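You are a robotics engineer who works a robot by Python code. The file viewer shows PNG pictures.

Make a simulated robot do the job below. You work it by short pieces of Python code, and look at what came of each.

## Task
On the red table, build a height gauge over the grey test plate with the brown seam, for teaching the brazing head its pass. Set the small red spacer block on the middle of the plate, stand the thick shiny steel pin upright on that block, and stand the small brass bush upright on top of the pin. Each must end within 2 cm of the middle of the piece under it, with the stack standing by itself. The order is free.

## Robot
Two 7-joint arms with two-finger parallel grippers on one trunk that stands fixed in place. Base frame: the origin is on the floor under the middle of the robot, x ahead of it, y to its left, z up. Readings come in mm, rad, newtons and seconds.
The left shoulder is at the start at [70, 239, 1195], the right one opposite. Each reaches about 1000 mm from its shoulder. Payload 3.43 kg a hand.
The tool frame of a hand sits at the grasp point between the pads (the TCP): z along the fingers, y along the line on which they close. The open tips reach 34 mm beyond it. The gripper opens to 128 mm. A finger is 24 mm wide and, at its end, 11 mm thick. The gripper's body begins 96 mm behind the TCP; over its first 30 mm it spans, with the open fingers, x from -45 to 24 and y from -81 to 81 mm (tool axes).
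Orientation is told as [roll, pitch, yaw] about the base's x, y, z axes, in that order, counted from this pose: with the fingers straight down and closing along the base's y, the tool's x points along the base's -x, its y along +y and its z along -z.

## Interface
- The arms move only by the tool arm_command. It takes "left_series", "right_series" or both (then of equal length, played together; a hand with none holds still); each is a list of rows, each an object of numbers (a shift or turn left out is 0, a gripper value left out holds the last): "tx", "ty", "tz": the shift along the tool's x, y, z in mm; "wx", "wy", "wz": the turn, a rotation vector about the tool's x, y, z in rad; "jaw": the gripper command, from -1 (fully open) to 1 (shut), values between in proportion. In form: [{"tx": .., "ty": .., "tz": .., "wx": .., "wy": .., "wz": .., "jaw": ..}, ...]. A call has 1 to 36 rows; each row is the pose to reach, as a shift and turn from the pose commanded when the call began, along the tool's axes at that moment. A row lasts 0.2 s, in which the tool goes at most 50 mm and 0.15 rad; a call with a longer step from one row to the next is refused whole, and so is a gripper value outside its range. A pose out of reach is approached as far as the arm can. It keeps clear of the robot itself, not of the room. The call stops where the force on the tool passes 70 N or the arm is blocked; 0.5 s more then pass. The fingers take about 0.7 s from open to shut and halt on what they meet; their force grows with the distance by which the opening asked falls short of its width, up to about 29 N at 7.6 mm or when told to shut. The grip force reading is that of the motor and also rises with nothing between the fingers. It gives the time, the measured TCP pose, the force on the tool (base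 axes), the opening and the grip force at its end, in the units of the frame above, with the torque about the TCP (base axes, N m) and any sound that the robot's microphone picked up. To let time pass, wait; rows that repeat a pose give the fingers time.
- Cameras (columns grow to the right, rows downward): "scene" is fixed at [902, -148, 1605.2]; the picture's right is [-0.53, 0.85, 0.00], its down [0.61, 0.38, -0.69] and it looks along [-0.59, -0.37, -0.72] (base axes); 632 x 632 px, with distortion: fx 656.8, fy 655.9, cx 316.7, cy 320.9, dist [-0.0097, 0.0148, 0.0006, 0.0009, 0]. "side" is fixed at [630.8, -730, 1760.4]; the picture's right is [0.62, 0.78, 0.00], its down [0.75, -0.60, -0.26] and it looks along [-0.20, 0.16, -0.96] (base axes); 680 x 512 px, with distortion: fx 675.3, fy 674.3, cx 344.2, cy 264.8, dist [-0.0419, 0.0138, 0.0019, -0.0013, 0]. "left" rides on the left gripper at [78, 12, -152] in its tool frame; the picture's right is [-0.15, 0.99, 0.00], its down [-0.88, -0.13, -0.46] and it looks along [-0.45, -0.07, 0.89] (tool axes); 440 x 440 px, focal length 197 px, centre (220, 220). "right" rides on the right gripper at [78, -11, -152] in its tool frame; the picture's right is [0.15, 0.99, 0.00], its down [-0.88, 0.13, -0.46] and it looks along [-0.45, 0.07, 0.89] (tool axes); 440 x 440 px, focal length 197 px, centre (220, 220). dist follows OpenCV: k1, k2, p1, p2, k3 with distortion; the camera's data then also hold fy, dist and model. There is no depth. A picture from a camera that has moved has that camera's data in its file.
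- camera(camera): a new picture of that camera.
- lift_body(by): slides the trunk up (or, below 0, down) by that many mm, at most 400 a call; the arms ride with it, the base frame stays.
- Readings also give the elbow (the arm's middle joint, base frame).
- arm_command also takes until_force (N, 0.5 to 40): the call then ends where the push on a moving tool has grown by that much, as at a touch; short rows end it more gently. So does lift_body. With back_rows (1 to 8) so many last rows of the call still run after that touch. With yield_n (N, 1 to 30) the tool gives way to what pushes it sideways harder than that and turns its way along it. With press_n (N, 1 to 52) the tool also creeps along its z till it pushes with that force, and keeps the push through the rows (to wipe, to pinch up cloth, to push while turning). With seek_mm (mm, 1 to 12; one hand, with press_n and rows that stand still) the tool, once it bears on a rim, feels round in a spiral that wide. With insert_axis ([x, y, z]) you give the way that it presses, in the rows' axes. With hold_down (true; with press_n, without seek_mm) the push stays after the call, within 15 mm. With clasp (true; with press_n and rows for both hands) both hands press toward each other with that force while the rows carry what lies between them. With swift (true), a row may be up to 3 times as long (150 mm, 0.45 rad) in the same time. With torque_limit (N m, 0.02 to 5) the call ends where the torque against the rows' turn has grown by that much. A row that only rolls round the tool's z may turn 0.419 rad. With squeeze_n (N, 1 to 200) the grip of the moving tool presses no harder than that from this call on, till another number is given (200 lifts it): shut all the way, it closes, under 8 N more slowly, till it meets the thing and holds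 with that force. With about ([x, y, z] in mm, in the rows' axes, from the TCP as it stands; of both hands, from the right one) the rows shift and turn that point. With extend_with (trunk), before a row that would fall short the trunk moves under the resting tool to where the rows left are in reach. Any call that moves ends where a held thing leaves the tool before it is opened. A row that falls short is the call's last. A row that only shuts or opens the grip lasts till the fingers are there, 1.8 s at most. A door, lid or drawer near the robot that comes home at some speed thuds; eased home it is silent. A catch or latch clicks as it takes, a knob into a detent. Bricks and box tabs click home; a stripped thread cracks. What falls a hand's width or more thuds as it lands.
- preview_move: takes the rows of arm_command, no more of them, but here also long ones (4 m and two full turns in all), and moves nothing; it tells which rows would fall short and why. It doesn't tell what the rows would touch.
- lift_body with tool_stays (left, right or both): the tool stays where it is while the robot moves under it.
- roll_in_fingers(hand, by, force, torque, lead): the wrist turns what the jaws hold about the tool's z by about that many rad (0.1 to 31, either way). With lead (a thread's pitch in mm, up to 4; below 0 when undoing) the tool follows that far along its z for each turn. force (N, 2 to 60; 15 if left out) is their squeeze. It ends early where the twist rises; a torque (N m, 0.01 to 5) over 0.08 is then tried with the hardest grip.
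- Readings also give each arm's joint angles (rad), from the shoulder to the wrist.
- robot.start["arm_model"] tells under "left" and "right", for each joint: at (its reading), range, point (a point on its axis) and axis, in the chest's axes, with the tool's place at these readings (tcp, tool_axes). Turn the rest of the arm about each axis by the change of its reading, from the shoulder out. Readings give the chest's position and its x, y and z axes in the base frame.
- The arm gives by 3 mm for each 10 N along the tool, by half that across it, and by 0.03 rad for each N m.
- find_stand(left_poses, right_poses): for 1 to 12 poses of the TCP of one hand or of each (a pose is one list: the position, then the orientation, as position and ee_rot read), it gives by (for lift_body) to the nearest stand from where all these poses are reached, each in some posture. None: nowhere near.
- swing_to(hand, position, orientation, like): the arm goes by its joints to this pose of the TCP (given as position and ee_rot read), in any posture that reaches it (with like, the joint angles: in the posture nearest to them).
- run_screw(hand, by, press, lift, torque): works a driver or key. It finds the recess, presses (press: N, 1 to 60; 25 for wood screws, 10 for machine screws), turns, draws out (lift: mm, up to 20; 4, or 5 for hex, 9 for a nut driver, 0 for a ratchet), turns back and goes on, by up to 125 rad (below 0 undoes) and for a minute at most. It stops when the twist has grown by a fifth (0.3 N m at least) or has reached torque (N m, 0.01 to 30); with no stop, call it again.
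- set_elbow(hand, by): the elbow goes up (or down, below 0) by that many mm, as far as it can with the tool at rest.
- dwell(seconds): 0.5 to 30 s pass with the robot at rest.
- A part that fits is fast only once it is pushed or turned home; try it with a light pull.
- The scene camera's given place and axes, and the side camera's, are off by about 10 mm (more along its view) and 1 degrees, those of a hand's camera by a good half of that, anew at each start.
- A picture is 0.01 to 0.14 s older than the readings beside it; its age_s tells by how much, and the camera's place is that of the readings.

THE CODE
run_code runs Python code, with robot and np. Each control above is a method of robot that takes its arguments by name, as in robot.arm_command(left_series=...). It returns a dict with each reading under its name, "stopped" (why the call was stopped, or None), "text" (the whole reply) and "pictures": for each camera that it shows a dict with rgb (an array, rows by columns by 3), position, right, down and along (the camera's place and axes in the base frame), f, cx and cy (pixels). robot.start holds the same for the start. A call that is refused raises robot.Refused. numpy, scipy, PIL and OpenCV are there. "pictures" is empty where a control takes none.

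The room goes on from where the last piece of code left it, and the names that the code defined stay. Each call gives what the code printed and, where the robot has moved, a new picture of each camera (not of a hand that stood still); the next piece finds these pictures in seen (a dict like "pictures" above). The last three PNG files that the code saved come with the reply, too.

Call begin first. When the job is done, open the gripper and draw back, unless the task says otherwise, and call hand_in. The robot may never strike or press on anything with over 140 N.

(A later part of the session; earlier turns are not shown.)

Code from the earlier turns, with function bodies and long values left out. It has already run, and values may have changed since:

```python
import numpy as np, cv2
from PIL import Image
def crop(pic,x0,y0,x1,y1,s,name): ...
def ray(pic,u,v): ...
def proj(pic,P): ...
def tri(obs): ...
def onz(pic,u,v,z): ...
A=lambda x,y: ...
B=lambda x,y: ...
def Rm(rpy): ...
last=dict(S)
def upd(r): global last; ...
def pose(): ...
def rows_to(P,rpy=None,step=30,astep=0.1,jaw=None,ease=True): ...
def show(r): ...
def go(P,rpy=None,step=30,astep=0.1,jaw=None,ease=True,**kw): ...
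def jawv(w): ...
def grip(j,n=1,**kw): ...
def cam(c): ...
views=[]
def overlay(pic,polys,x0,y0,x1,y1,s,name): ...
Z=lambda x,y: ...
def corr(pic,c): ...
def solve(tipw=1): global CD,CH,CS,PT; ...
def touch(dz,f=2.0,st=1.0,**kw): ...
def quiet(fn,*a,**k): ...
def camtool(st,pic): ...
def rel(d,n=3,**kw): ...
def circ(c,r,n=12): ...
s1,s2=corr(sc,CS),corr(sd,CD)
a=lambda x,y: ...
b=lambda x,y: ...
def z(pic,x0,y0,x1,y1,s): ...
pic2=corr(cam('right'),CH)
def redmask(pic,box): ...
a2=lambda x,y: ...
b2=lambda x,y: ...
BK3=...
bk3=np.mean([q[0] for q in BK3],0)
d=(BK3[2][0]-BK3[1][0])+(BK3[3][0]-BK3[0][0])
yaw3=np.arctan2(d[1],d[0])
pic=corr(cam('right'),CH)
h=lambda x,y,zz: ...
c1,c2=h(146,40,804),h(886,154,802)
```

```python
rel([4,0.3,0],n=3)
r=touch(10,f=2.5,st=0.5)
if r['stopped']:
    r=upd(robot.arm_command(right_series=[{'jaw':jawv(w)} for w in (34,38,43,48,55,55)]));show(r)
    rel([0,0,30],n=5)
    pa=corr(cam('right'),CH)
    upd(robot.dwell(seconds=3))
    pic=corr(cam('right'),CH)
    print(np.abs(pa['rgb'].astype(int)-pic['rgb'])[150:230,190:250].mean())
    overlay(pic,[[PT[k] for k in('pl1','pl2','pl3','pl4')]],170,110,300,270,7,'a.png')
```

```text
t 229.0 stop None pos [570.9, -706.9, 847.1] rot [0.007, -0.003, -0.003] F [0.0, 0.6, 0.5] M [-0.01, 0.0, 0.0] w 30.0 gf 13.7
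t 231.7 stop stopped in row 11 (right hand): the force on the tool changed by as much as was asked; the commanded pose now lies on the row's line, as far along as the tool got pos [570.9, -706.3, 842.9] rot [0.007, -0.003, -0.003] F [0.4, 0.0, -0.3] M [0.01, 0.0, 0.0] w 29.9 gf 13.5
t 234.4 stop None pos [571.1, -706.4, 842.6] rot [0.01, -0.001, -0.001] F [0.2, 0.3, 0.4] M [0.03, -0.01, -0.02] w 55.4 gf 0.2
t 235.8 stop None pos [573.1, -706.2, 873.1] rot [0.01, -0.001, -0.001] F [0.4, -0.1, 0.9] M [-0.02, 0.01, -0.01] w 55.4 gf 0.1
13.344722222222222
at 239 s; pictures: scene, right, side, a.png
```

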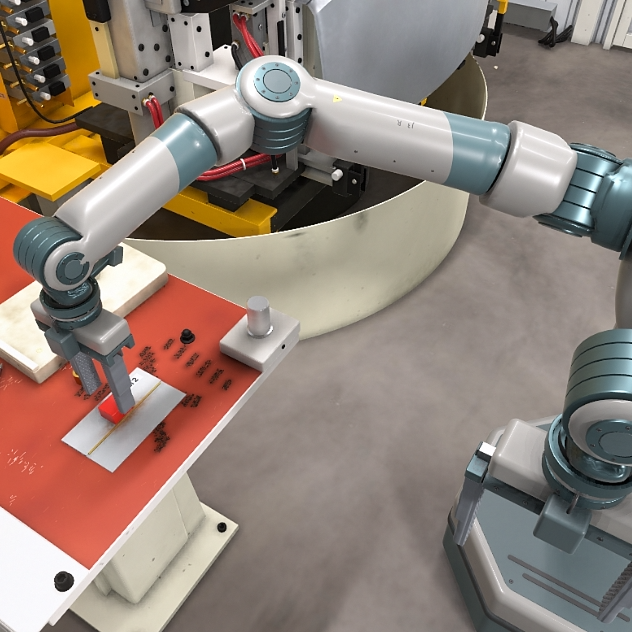

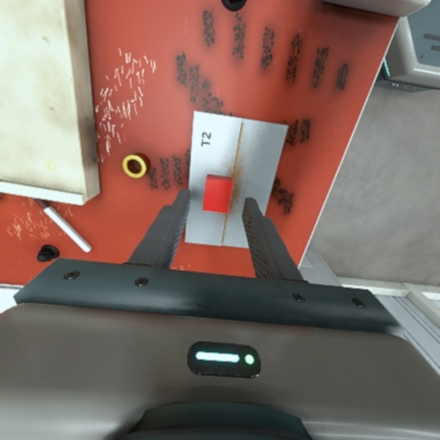

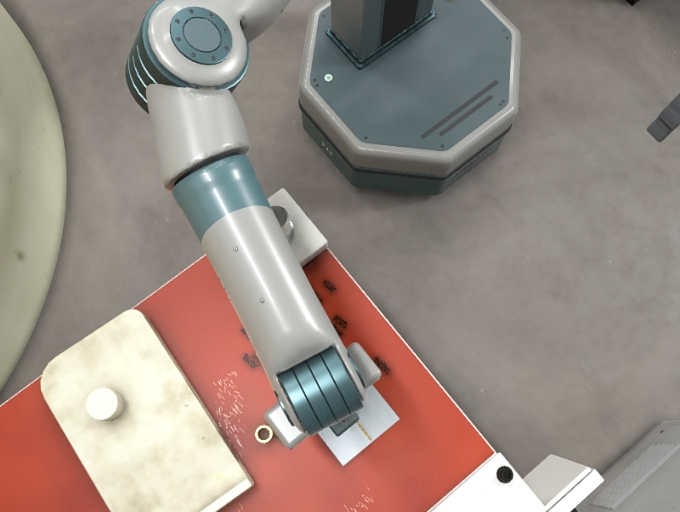

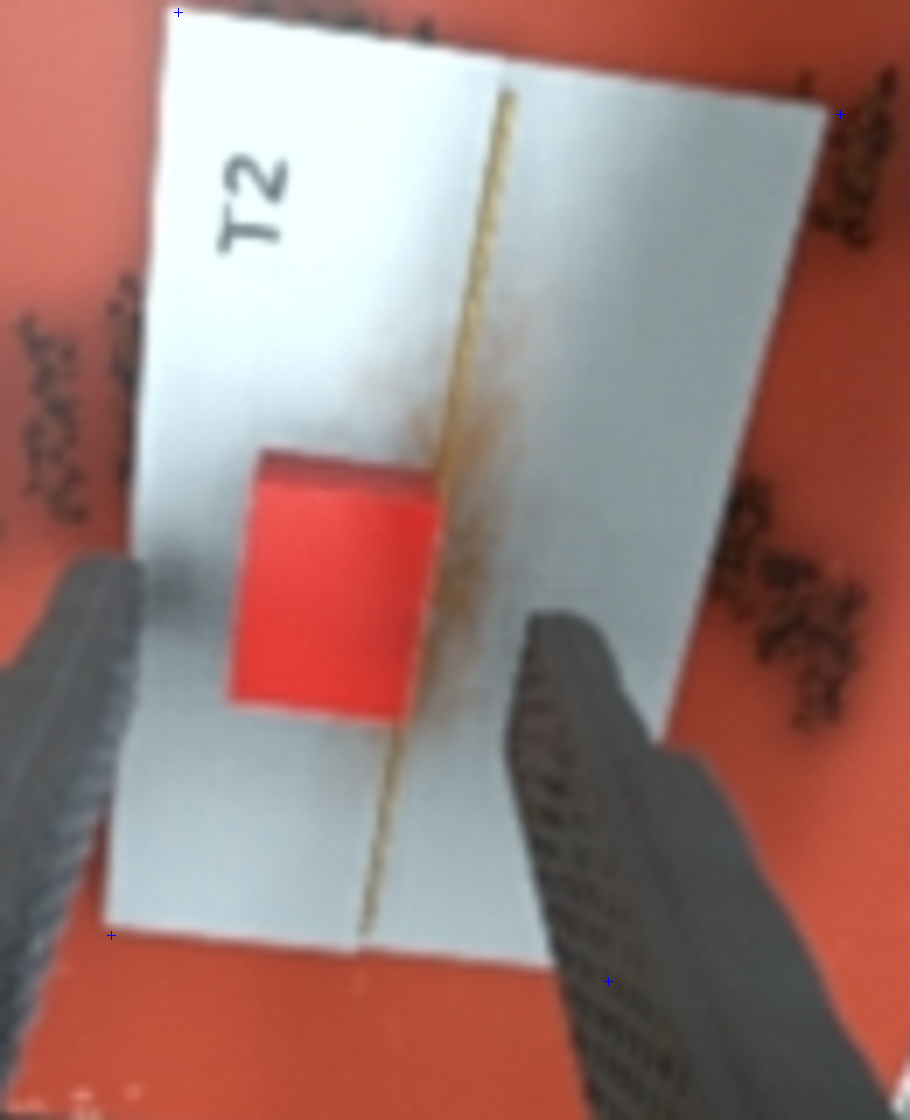

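```python
Image.fromarray(np.hstack([z(pa,190,160,250,225,8),z(pic,190,160,250,225,8)])).save('b.png')
h=lambda x,y,zz:onz(pic,170+x/7-.5,110+y/7-.5,zz).round(1)
c1,c2,c4=h(166,7,804),h(828,105,802),h(104,924,804)
print('corners',c1,c2,c4,'mid',(c2+c4)/2,'edge',h(505,60,804),h(358,952,804))
T=[h(255,480,825),h(443,505,825),h(229,702,825),h(405,723,825)]
print('block bottom',h(260,449,804),h(435,470,804),'top',T,np.mean(T,0))
go([560,-700,975],[0,0,0])
go([337,-609,950],[0,0,0],jaw=jawv(64))
ps4=cam('scene');pd4=cam('side')
crop(ps4,70,350,200,480,7,'a.png');crop(pd4,290,360,370,440,10,'c.png')
```

```text
corners [ 489.9 -741.3  804. ] [ 488.7 -643.   802. ] [ 646.6 -740.8  804. ] mid [ 567.65 -691.9   803.  ] edge [ 489.7 -692.2  804. ] [ 646.9 -691.1  804. ]
block bottom [ 550.8 -721.1  804. ] [ 550.4 -692.1  804. ] top [array([ 550.2, -721.1,  825. ]), array([ 550.2, -692.6,  825. ]), array([ 586.9, -721.4,  825. ]), array([ 586.9, -692.5,  825. ])] [ 568.55 -706.9   825.  ]
t 240.4 stop None pos [560.1, -700.6, 974.7] rot [-0.002, 0.002, -0.002] F [0.5, 0.2, -0.7] M [-0.04, -0.01, 0.01] w 55.4 gf 0.0
t 243.9 stop None pos [335.0, -607.6, 949.1] rot [-0.004, -0.001, 0.006] F [-0.8, 0.5, -0.1] M [0.0, 0.0, 0.0] w 64.6 gf 0.1
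at 244 s; pictures: scene, right, side, b.png, a.png, c.png
```

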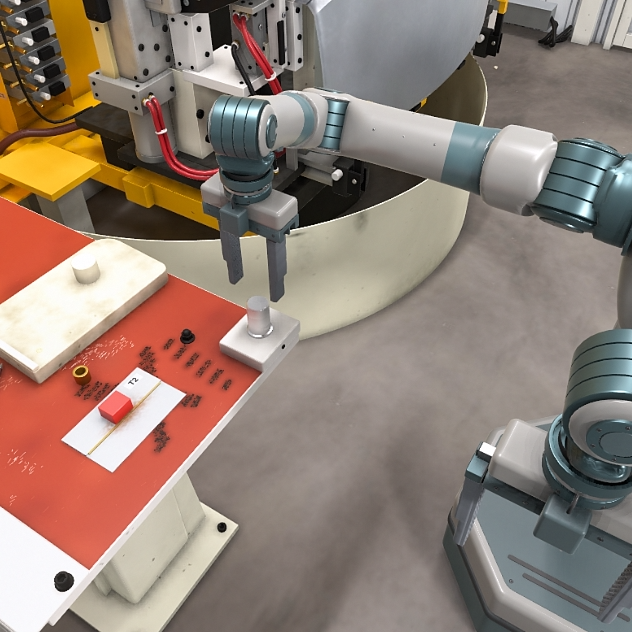

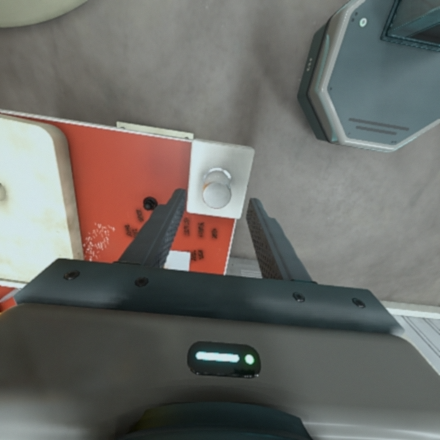

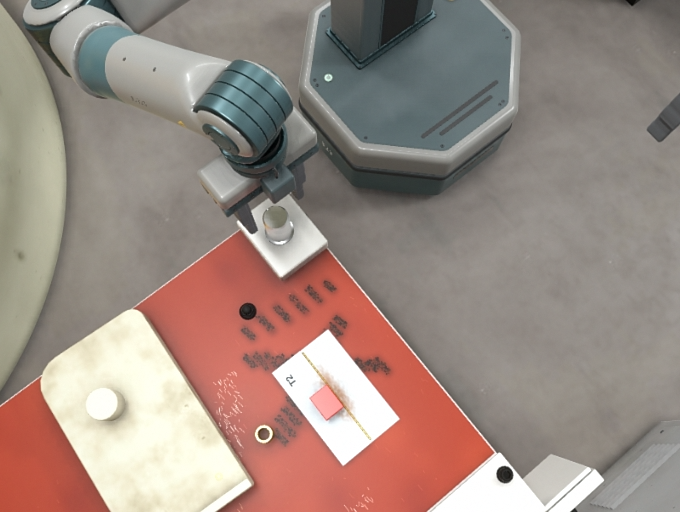

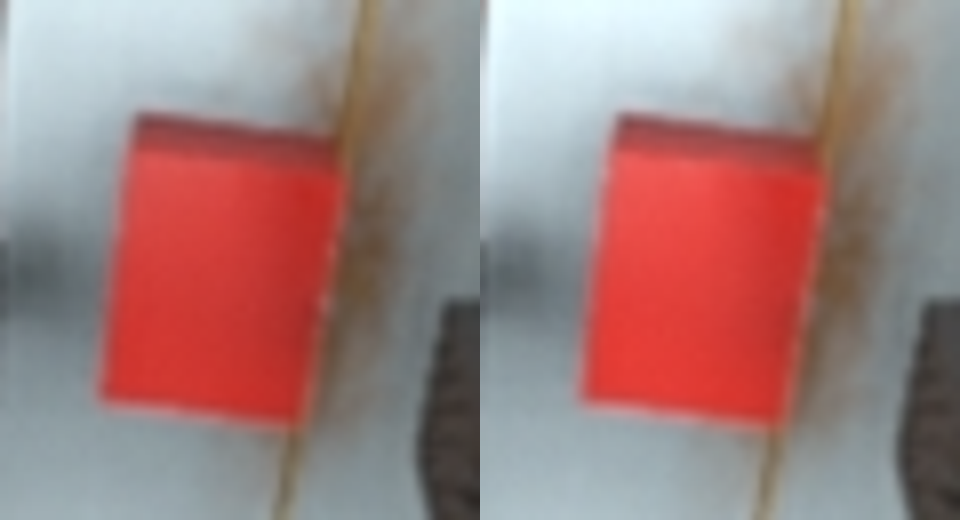

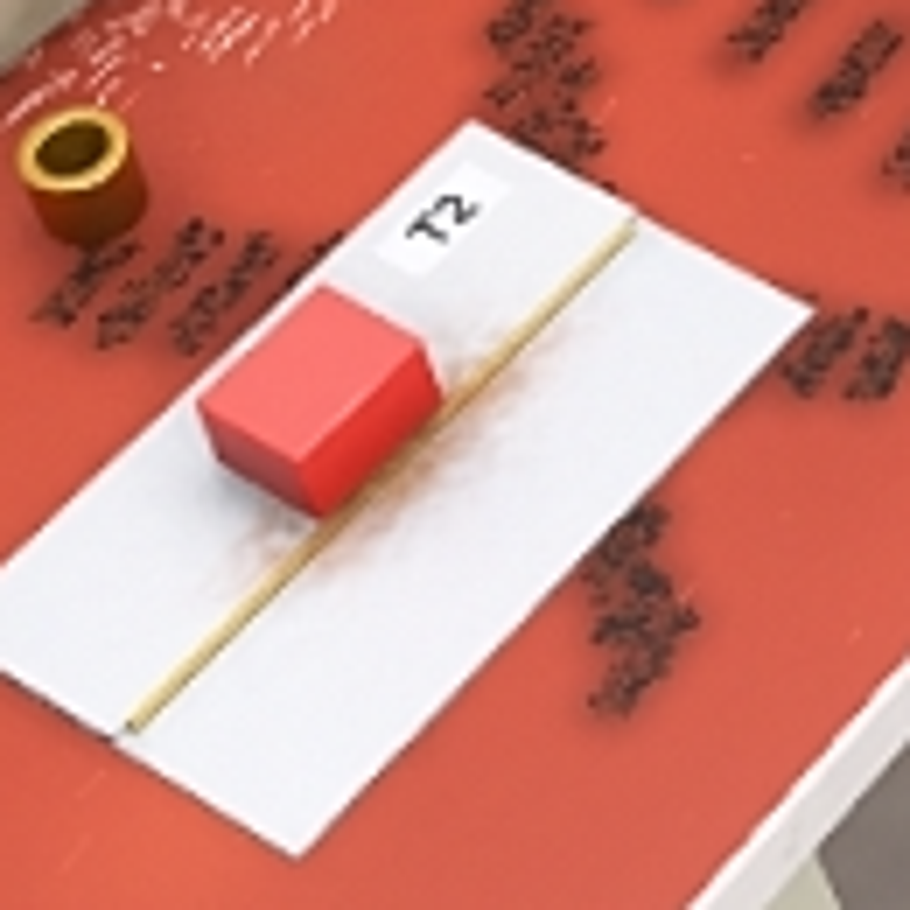

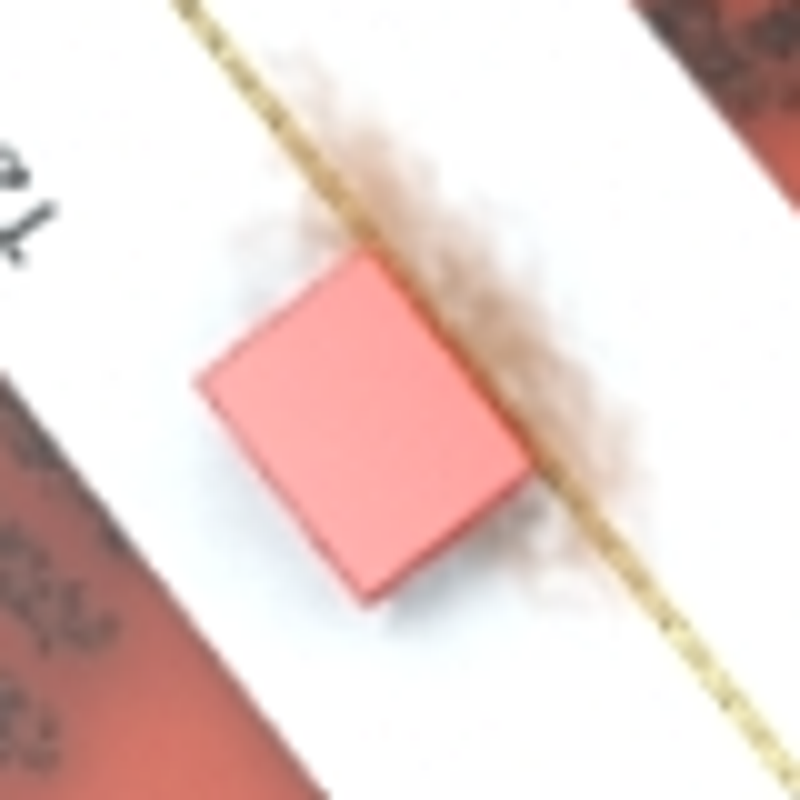

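```python
BK=[tri([a(*u),b(*v)]) for u,v in (((324,285),(194,381)),((425,340),(364,241)),((298,459),(536,458)),((196,402),(366,598)))]
print(BK);bk=np.mean([q[0] for q in BK],0);print(bk);BKp=[q[0] for q in BK]
def edge(pic):
    im=pic['rgb'].astype(float); red=(im[...,0]-im[...,1])/(im[...,0]+1)
    m=np.clip((red-0.3)/0.25,0,1)
    return np.array([m[416:432,106:113].sum(0).mean(),m[410:432,119:127].sum(0).mean()]).round(2)
print(edge(ps4),edge(cam('scene')))
go([336.5,-608.7,920],[0,0,0],step=10)
go([336.5,-608.7,872],[0,0,0],step=6,until_force=5)
grip(1,squeeze_n=12);grip(1,squeeze_n=200)
rel([0,0,60],n=10)
go([bk[0]+0.7,bk[1],925],[0,0,0],step=20)
go([bk[0]+0.7,bk[1],882],[0,0,0],step=8)
pic=corr(cam('right'),CH);p,R=pose()
overlay(pic,[BKp,circ([p[0],p[1],p[2]-47],21)],160,140,290,270,7,'a.png')
ps=corr(cam('scene'),CS);print(edge(ps))
overlay(ps,[BKp,circ([bk[0],bk[1],p[2]-47],21)],70,340,170,440,9,'b.png')
```

```text
[(array([ 551.3, -719.8,  823.7]), [0.2, 0.2]), (array([ 551.1, -690.6,  824.9]), [0.4, 0.4]), (array([ 588.2, -690.4,  826.7]), [0.4, 0.4]), (array([ 588.4, -719.4,  825.4]), [0.4, 0.4])]
[ 569.75  -705.05   825.175]
[4.64 9.1 ] [4.63 9.12]
t 245.3 stop None pos [337.2, -608.0, 919.2] rot [-0.001, 0.002, -0.001] F [0.7, 0.0, -0.8] M [-0.05, -0.02, 0.0] w 64.6 gf 0.0
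t 248.1 stop None pos [336.3, -610.0, 873.7] rot [0.004, -0.003, -0.002] F [0.5, 0.3, 0.0] M [0.01, 0.02, -0.02] w 64.6 gf 0.1
t 250.1 stop None pos [336.5, -609.9, 873.3] rot [0.003, -0.001, -0.002] F [0.5, 1.2, 0.1] M [0.0, -0.01, 0.0] w 35.8 gf 10.9
t 250.8 stop None pos [336.5, -610.0, 873.3] rot [0.003, -0.001, -0.001] F [-0.5, 0.7, 0.7] M [-0.08, -0.05, 0.02] w 35.6 gf 28.4
t 253.9 stop None pos [336.8, -611.2, 933.9] rot [0.004, 0.001, -0.003] F [0.1, -0.3, -5.4] M [-0.02, 0.03, 0.02] w 35.6 gf 28.7
t 258.1 stop None pos [569.9, -703.4, 925.5] rot [0.0, 0.0, 0.007] F [0.4, -0.4, -5.3] M [-0.01, 0.04, -0.01] w 35.6 gf 28.1
t 260.4 stop None pos [572.3, -705.6, 882.2] rot [0.002, -0.001, -0.006] F [-0.4, -0.1, -4.7] M [0.0, 0.03, 0.01] w 35.6 gf 28.7
[5.02 9.53]
at 260 s; pictures: scene, right, side, a.png, b.png
```

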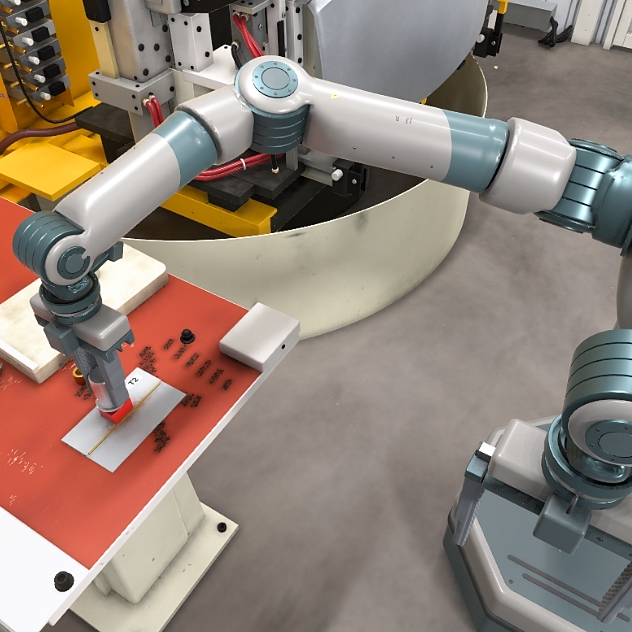

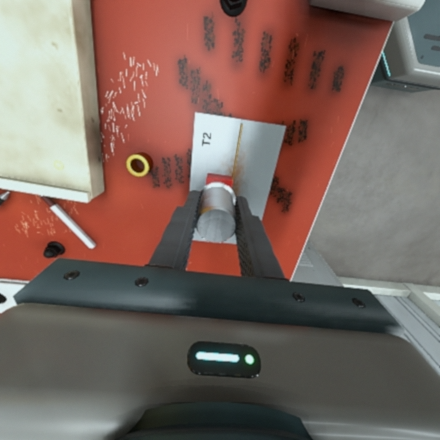

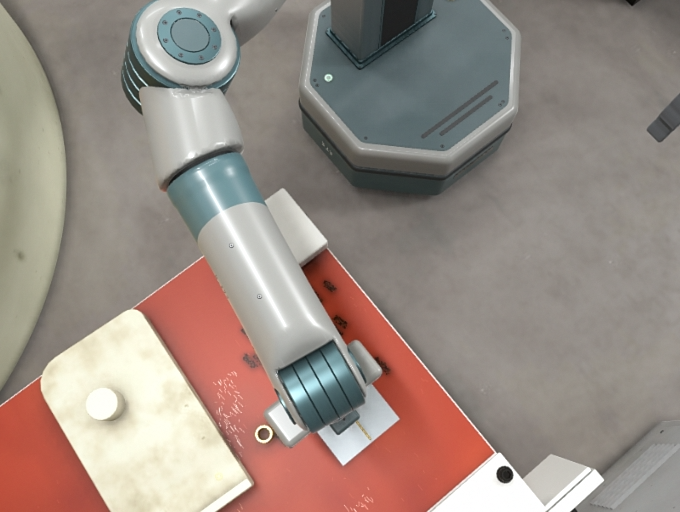

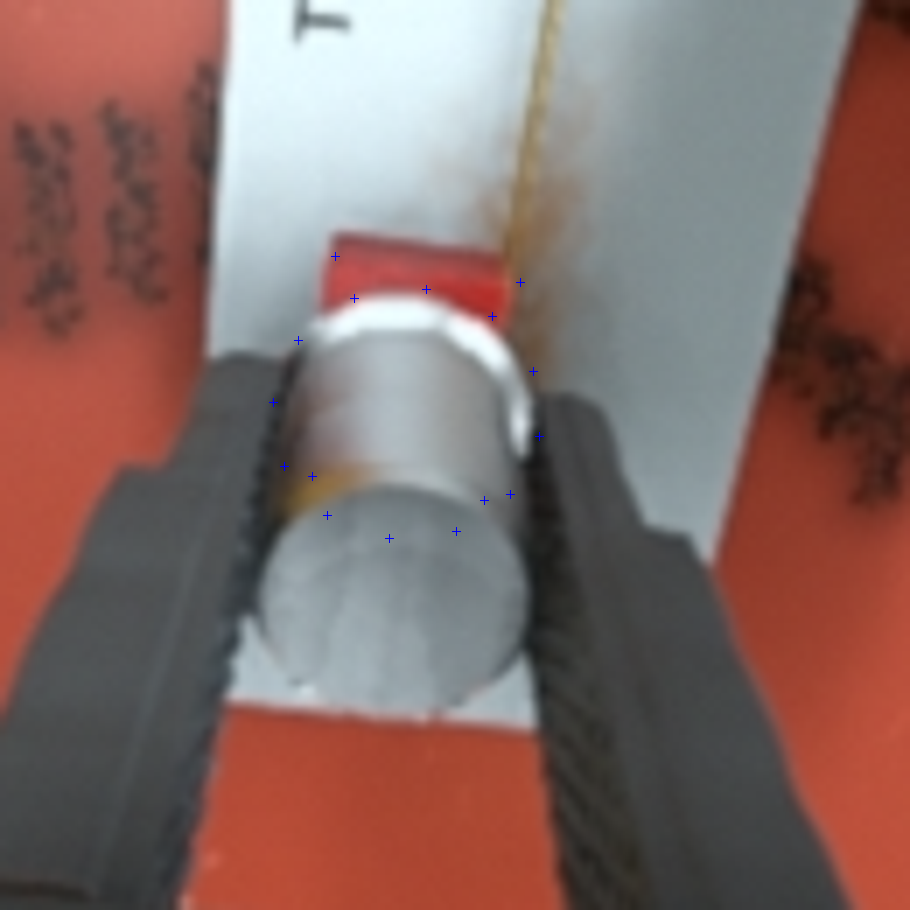

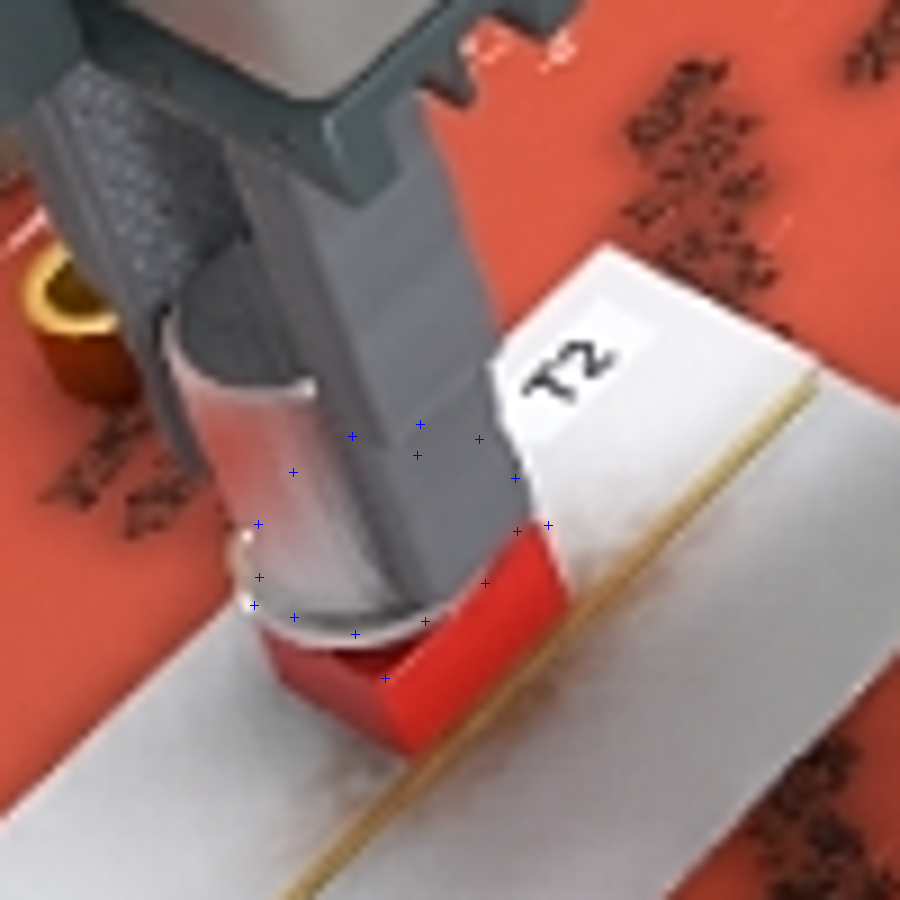

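```python
rel([-3.3,0.6,-3],n=4)
ps=corr(cam('scene'),CS);e0=edge(ps);print(e0);p,R=pose()
overlay(ps,[BKp,circ([bk[0],bk[1],p[2]-47],21)],70,340,170,440,9,'a.png')
ims=[z(ps,90,385,140,430,6)]
r=touch(11,f=3.5,st=0.5)
q=cam('scene');print('touch',edge(q));ims.append(z(q,90,385,140,430,6))
moved=np.abs(edge(q)-e0).max()>1.2
if r['stopped'] and not moved:
    r=upd(robot.arm_command(right_series=[{'tz':0.3,'jaw':jawv(37)},{'tz':0.3,'jaw':jawv(40)},{'tz':0.3,'jaw':jawv(42)}]));show(r)
    for i in range(6):
        q=cam('scene');e=edge(q);print(i,e)
        if i in(0,5): ims.append(z(q,90,385,140,430,6))
        if np.abs(e-e0).max()>1.5: moved=True;break
        upd(robot.dwell(seconds=0.6))
if moved:
    grip(1);rel([0,0,15],n=3);print('lifted again')
Image.fromarray(np.hstack(ims)).save('b.png')
```

```text
t 261.5 stop None pos [568.6, -705.0, 880.9] rot [0.0, -0.001, -0.004] F [0.1, 0.1, -5.0] M [-0.02, 0.01, -0.02] w 35.6 gf 28.0
[4.92 9.53]
t 265.6 stop stopped in row 18 (right hand): the force on the tool changed by as much as was asked; the commanded pose now lies on the row's line, as far along as the tool got pos [568.2, -703.3, 872.3] rot [0.0, -0.001, -0.006] F [0.2, -0.5, -1.4] M [-0.02, -0.02, -0.03] w 35.6 gf 28.9
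touch [4.97 8.33]
t 266.3 stop None pos [567.9, -703.1, 871.9] rot [0.002, -0.001, -0.006] F [0.4, 0.6, 0.0] M [-0.01, 0.01, -0.01] w 39.9 gf 0.1
0 [4.93 8.37]
1 [4.91 8.27]
2 [4.93 8.33]
3 [4.93 8.29]
4 [4.94 8.26]
5 [4.93 8.29]
at 270 s; pictures: scene, right, side, a.png, b.png
```

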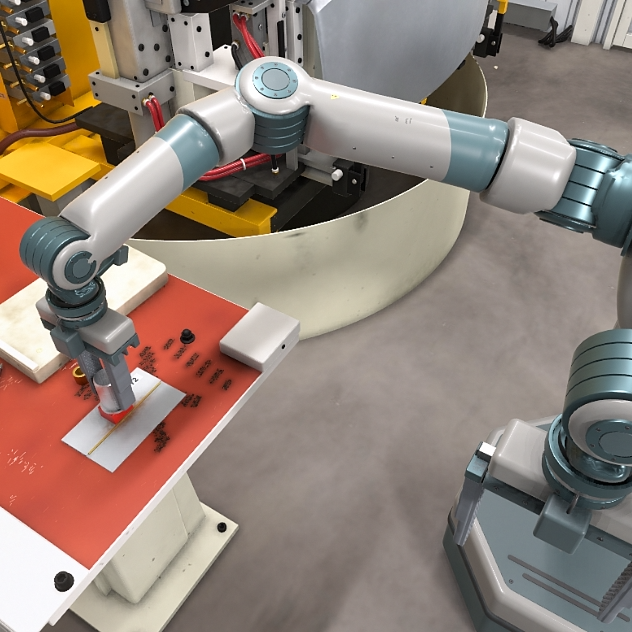

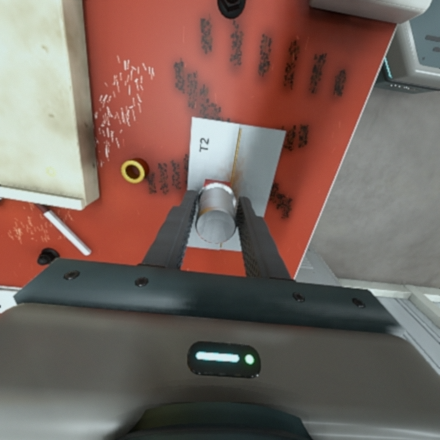

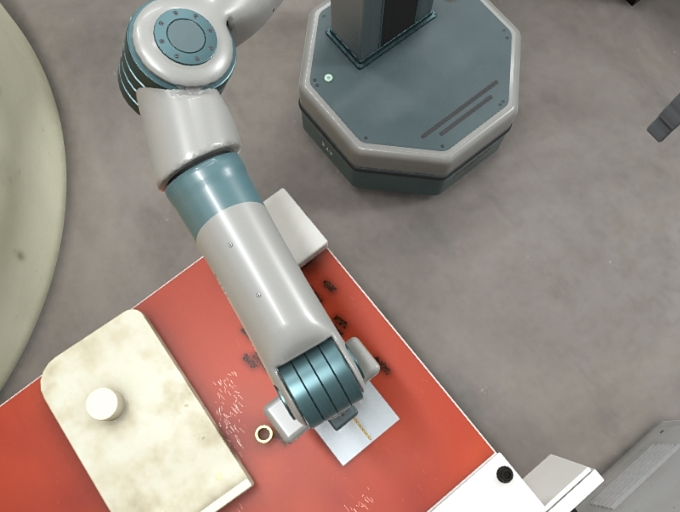

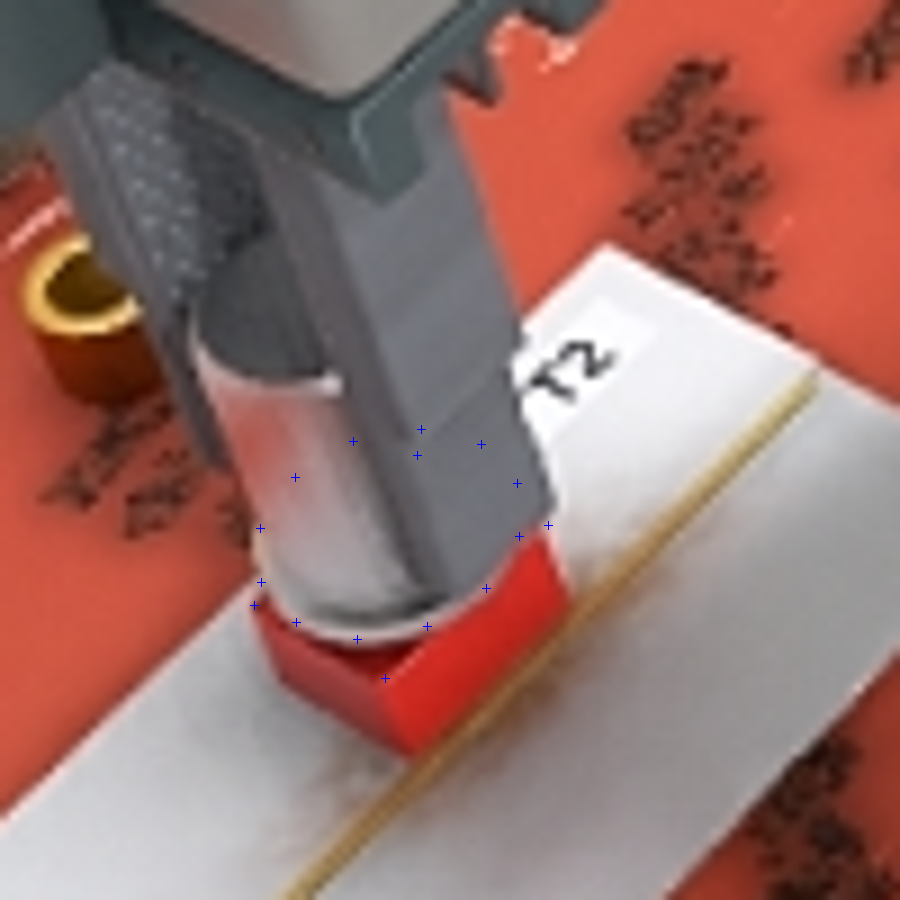

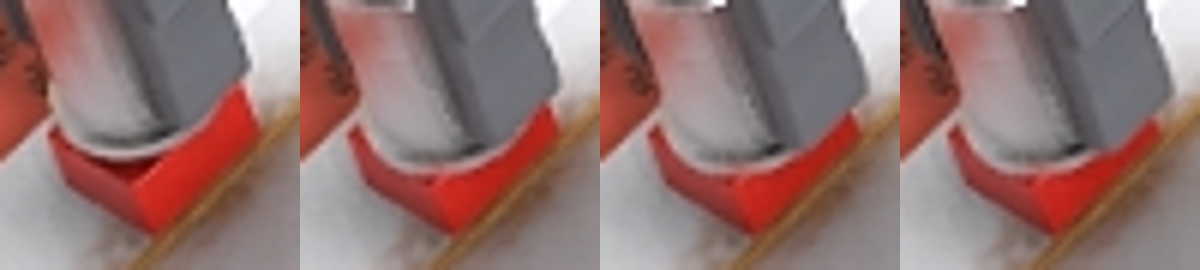

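```python
grip(jawv(62),n=3)
e1=edge(cam('scene'));upd(robot.dwell(seconds=4));e2=edge(cam('scene'));print(e1,e2)
if abs(e1[0]-e2[0])<0.4:
    rel([0,0,80],n=12)
    pic=corr(cam('right'),CH);views.append((dict(last),pic))
    overlay(pic,[[PT[k] for k in('pl1','pl2','pl3','pl4')],circ([bk[0],bk[1],885],17.5)],170,110,290,240,7,'a.png')
    print(robot.preview_move(right_series=rows_to([545,-790,950],[0,-0.25,-0.87]))['text'])
```

```text
t 270.9 stop None pos [568.5, -704.0, 872.6] rot [-0.005, -0.002, -0.002] F [0.7, -0.1, -0.1] M [0.01, 0.0, 0.0] w 62.2 gf 0.0
[4.9  7.42] [4.92 7.39]
t 277.8 stop None pos [569.4, -703.9, 951.1] rot [-0.005, -0.002, -0.002] F [-0.5, -0.6, 0.0] M [-0.01, 0.0, 0.0] w 62.2 gf 0.1
every row is in reach
at 278 s; pictures: scene, right, side, a.png
```

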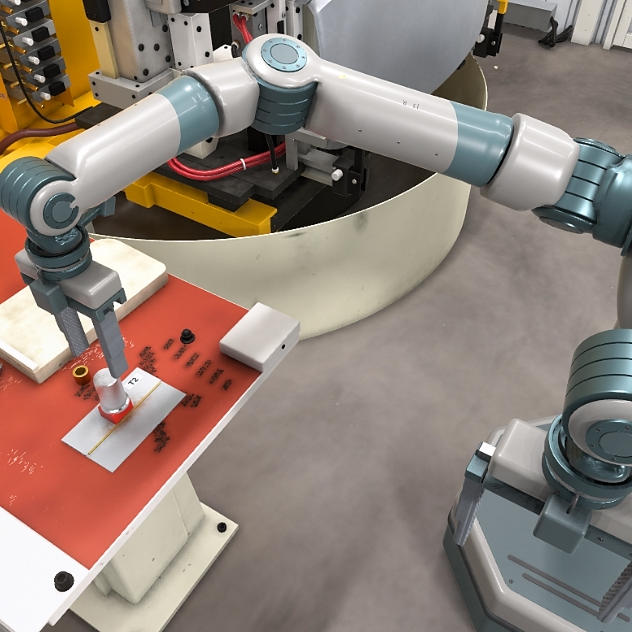

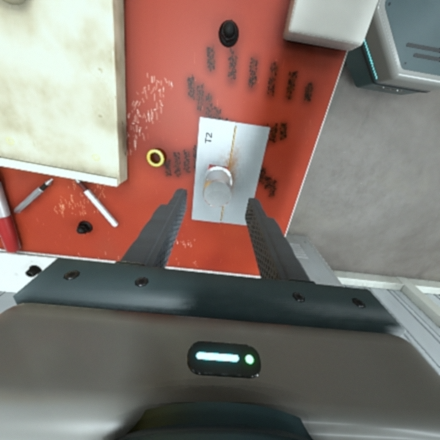

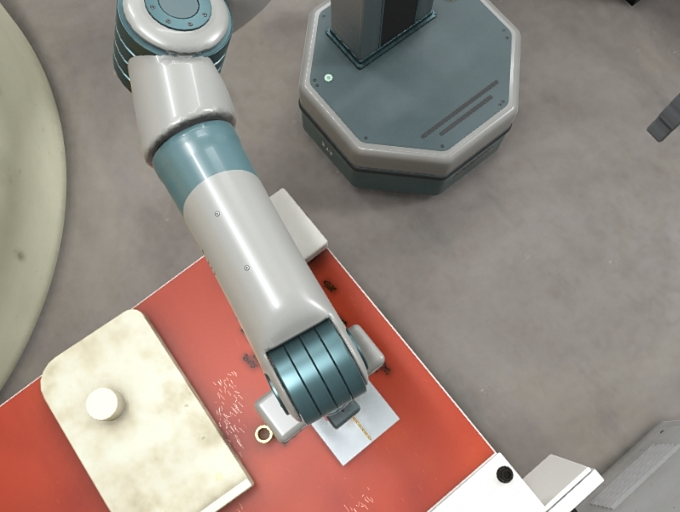

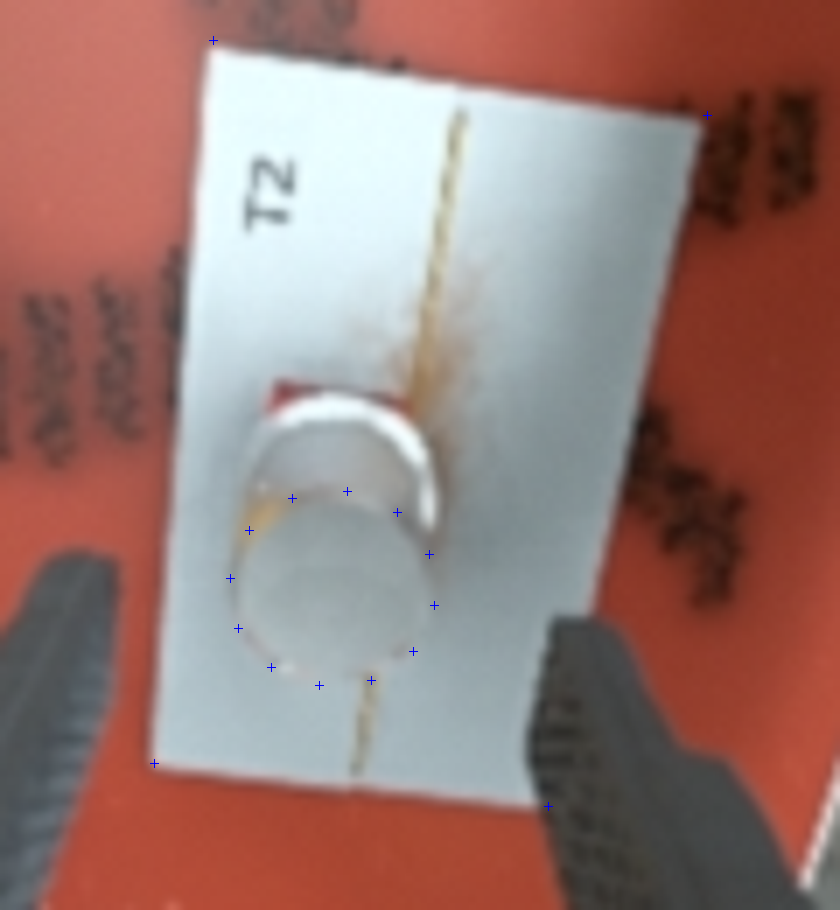

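```python
print('slab edge',onz(pic,127.5,160,800).round(1),onz(pic,126,60,800).round(1),onz(pic,127,180,800).round(1))
print('bush',onz(pic,155.5,157.5,820).round(1))
RB=[0,-0.18,-1.1];dB=Rm(RB)[:,2];print(dB)
G=np.array([550.4,-795.8,812.]);TB=G-27*dB;print(TB)
for P in (TB,TB+[0,0,50],TB+[0,0,120]):
    print(robot.preview_move(right_series=rows_to(P,RB))['text'])
go(TB+[0,0,115],RB,jaw=jawv(48),step=20)
go(TB+[0,0,35],RB,step=12)
pic=corr(cam('right'),CH);views.append((dict(last),pic))
overlay(pic,[circ([G[0],G[1],820],12.5),circ([G[0],G[1],800],12.5)],170,150,270,250,8,'a.png')
```

```text
slab edge [ 565.1 -842.4  800. ] [ 443.3 -835.5  800. ] [ 596.5 -845.5  800. ]
bush [ 551.2 -795.1  820. ]
[ 0.08120712 -0.15955247 -0.98384369]
[ 548.20740776 -791.49208322  838.56377971]
every row is in reach
every row is in reach
every row is in reach
t 281.5 stop None pos [546.6, -792.5, 953.2] rot [0.004, -0.176, -1.099] F [-0.6, 0.0, -0.4] M [-0.01, 0.02, 0.02] w 48.2 gf 0.1
t 284.0 stop None pos [547.9, -791.3, 875.8] rot [0.003, -0.182, -1.107] F [0.4, -0.6, 0.2] M [0.02, 0.0, 0.02] w 48.2 gf 0.1
at 284 s; pictures: scene, right, side, a.png
```

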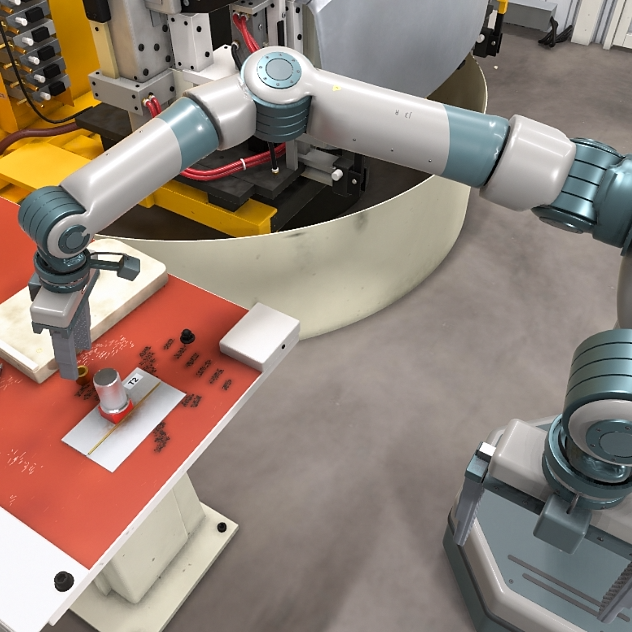

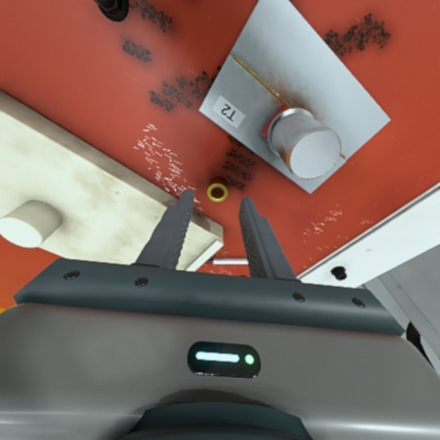

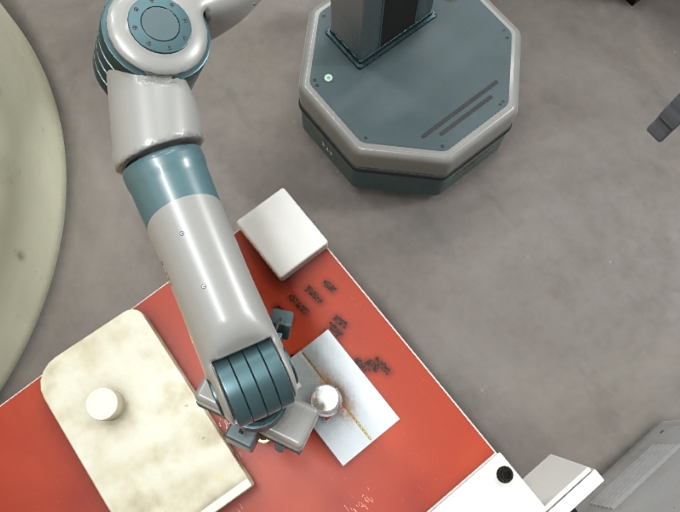

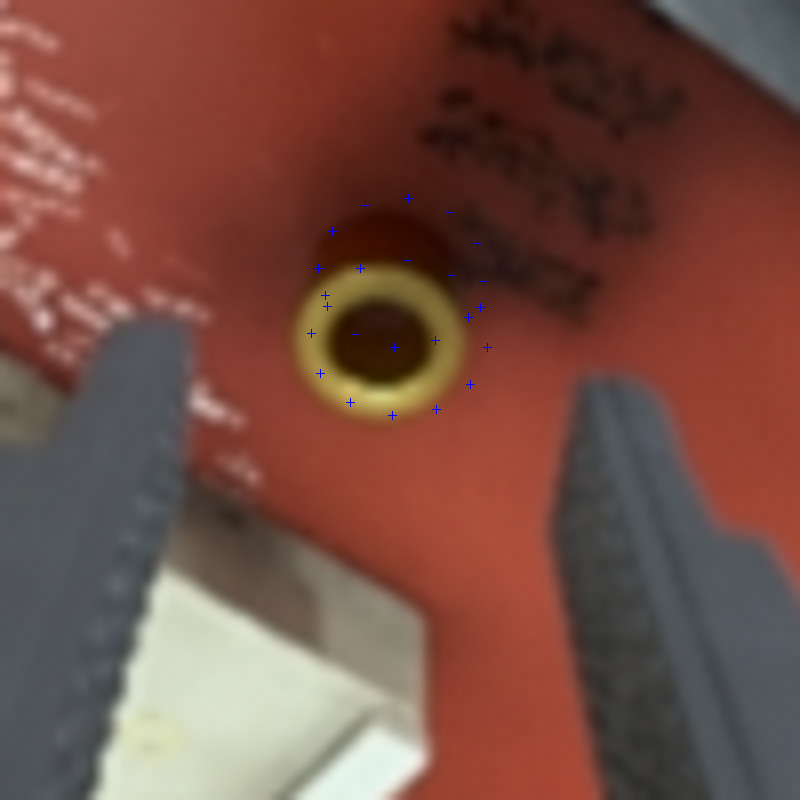

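```python
ct=[camtool(st,pc) for st,pc in views[:8]]
cpos=np.mean([c[0] for c in ct],0);cal=np.mean([c[1] for c in ct],0);cri=np.mean([c[2] for c in ct],0);print(cpos,cal,cri)
cal/=np.linalg.norm(cal);cri-=cal*(cri@cal);cri/=np.linalg.norm(cri);cdn=np.cross(cal,cri)
def hcam():
    q=dict(cam('right'));p,R=pose()
    q['position']=p+R@cpos;q['right']=R@cri;q['down']=R@cdn;q['along']=R@cal
    return corr(q,CH)
q=hcam();bt=onz(q,170+380/8-.5,150+341/8-.5,820);print(bt)
G=np.array([bt[0],bt[1],812.]);TB=G-27*dB;print(TB)
go(TB,RB,step=5,until_force=4)
q=hcam();p,R=pose()
overlay(q,[circ([G[0],G[1],820],12),[p+R@np.array([0,0,19])]],170,150,270,250,8,'a.png')
```

```text
[  78.275   -11.7375 -152.45  ] [-0.4506125  0.0669125  0.8902   ] [ 0.146425   0.9892375 -0.0002375]
[ 548.74259007 -795.43145113  820.        ]
[ 546.54999783 -791.12353434  838.56377971]
t 286.8 stop None pos [547.2, -791.5, 837.7] rot [0.002, -0.181, -1.099] F [-0.5, 0.4, 0.1] M [-0.01, 0.02, 0.02] w 48.2 gf 0.0
at 287 s; pictures: scene, right, side, a.png
```

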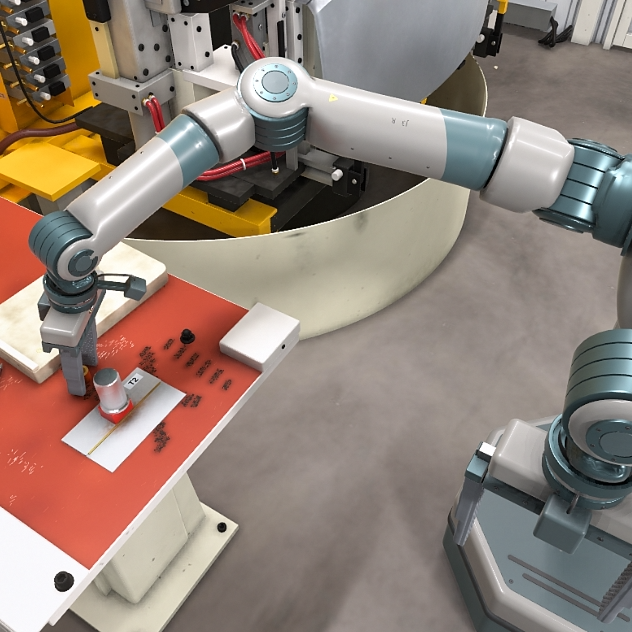

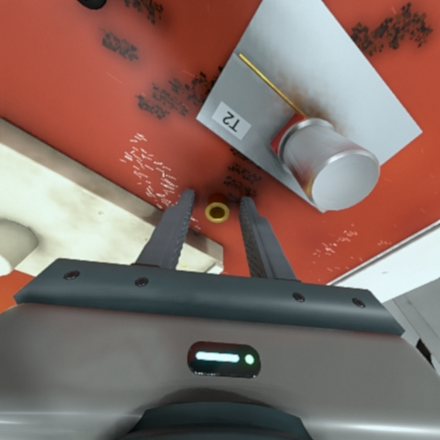

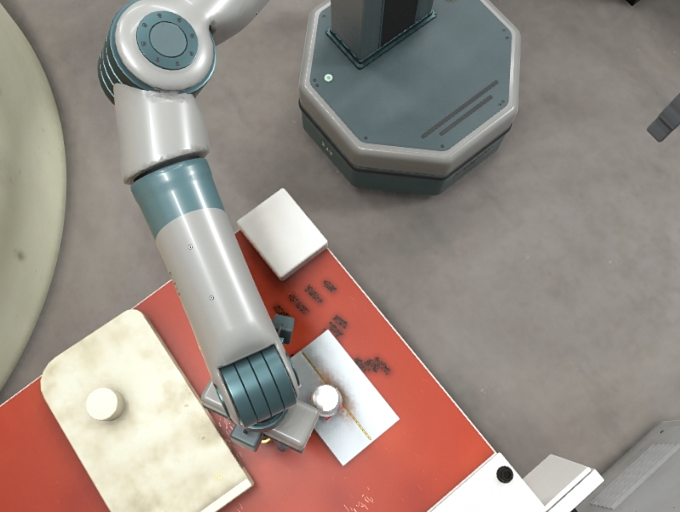

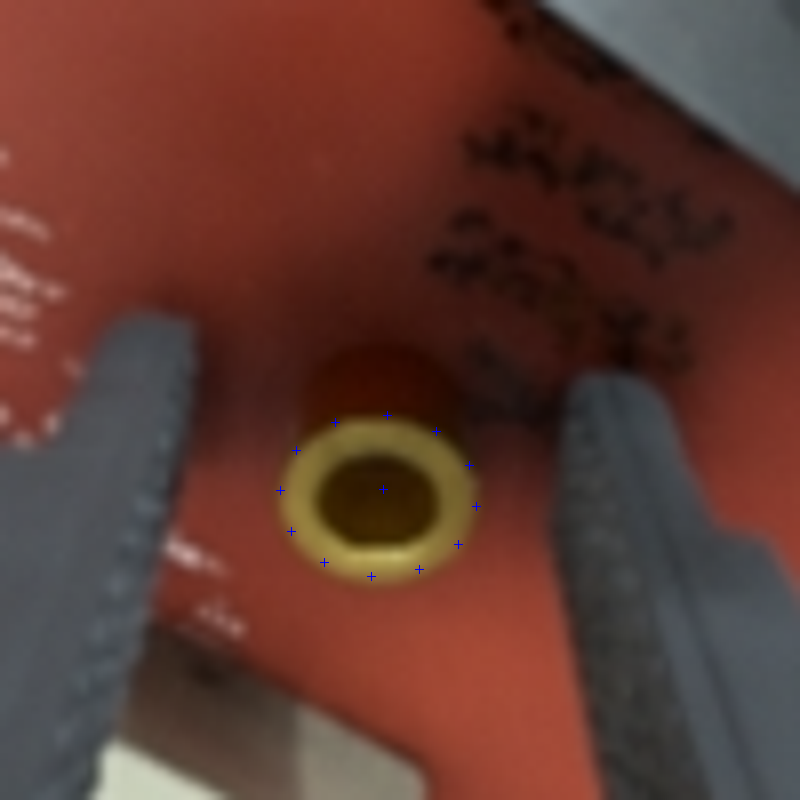

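```python
grip(1,squeeze_n=10)
q=hcam();p,R=pose();zg=p[2]
im0=z(q,190,180,250,240,8)
go([p[0],p[1],zg+115],RB,step=15)
im1=z(hcam(),190,180,250,240,8)
Image.fromarray(np.hstack([im0,im1])).save('b.png')
off=G-TB; off[2]=0; print(off)
PTOP=np.array([569.2,-704.5,885.])
go([PTOP[0]-off[0],PTOP[1]-off[1],zg+115],RB,step=15)
q=hcam();p,R=pose()
overlay(q,[circ(PTOP,17.5),circ([p[0]+off[0],p[1]+off[1],p[2]-zg+820],12)],170,140,270,250,8,'a.png')
```

```text
t 289.0 stop None pos [547.4, -791.0, 837.5] rot [0.001, -0.178, -1.097] F [0.3, 1.0, -0.2] M [0.01, 0.0, 0.02] w 23.3 gf 8.2
t 291.8 stop None pos [546.8, -791.8, 953.2] rot [-0.008, -0.179, -1.096] F [0.7, -0.3, 0.3] M [-0.02, 0.02, 0.0] w 23.3 gf 7.7
[ 2.19259224 -4.30791678  0.        ]
t 294.3 stop None pos [566.9, -699.2, 952.2] rot [0.0, -0.178, -1.107] F [-0.3, 0.2, 0.4] M [0.02, 0.03, 0.01] w 23.3 gf 8.3
at 294 s; pictures: scene, right, side, b.png, a.png
```

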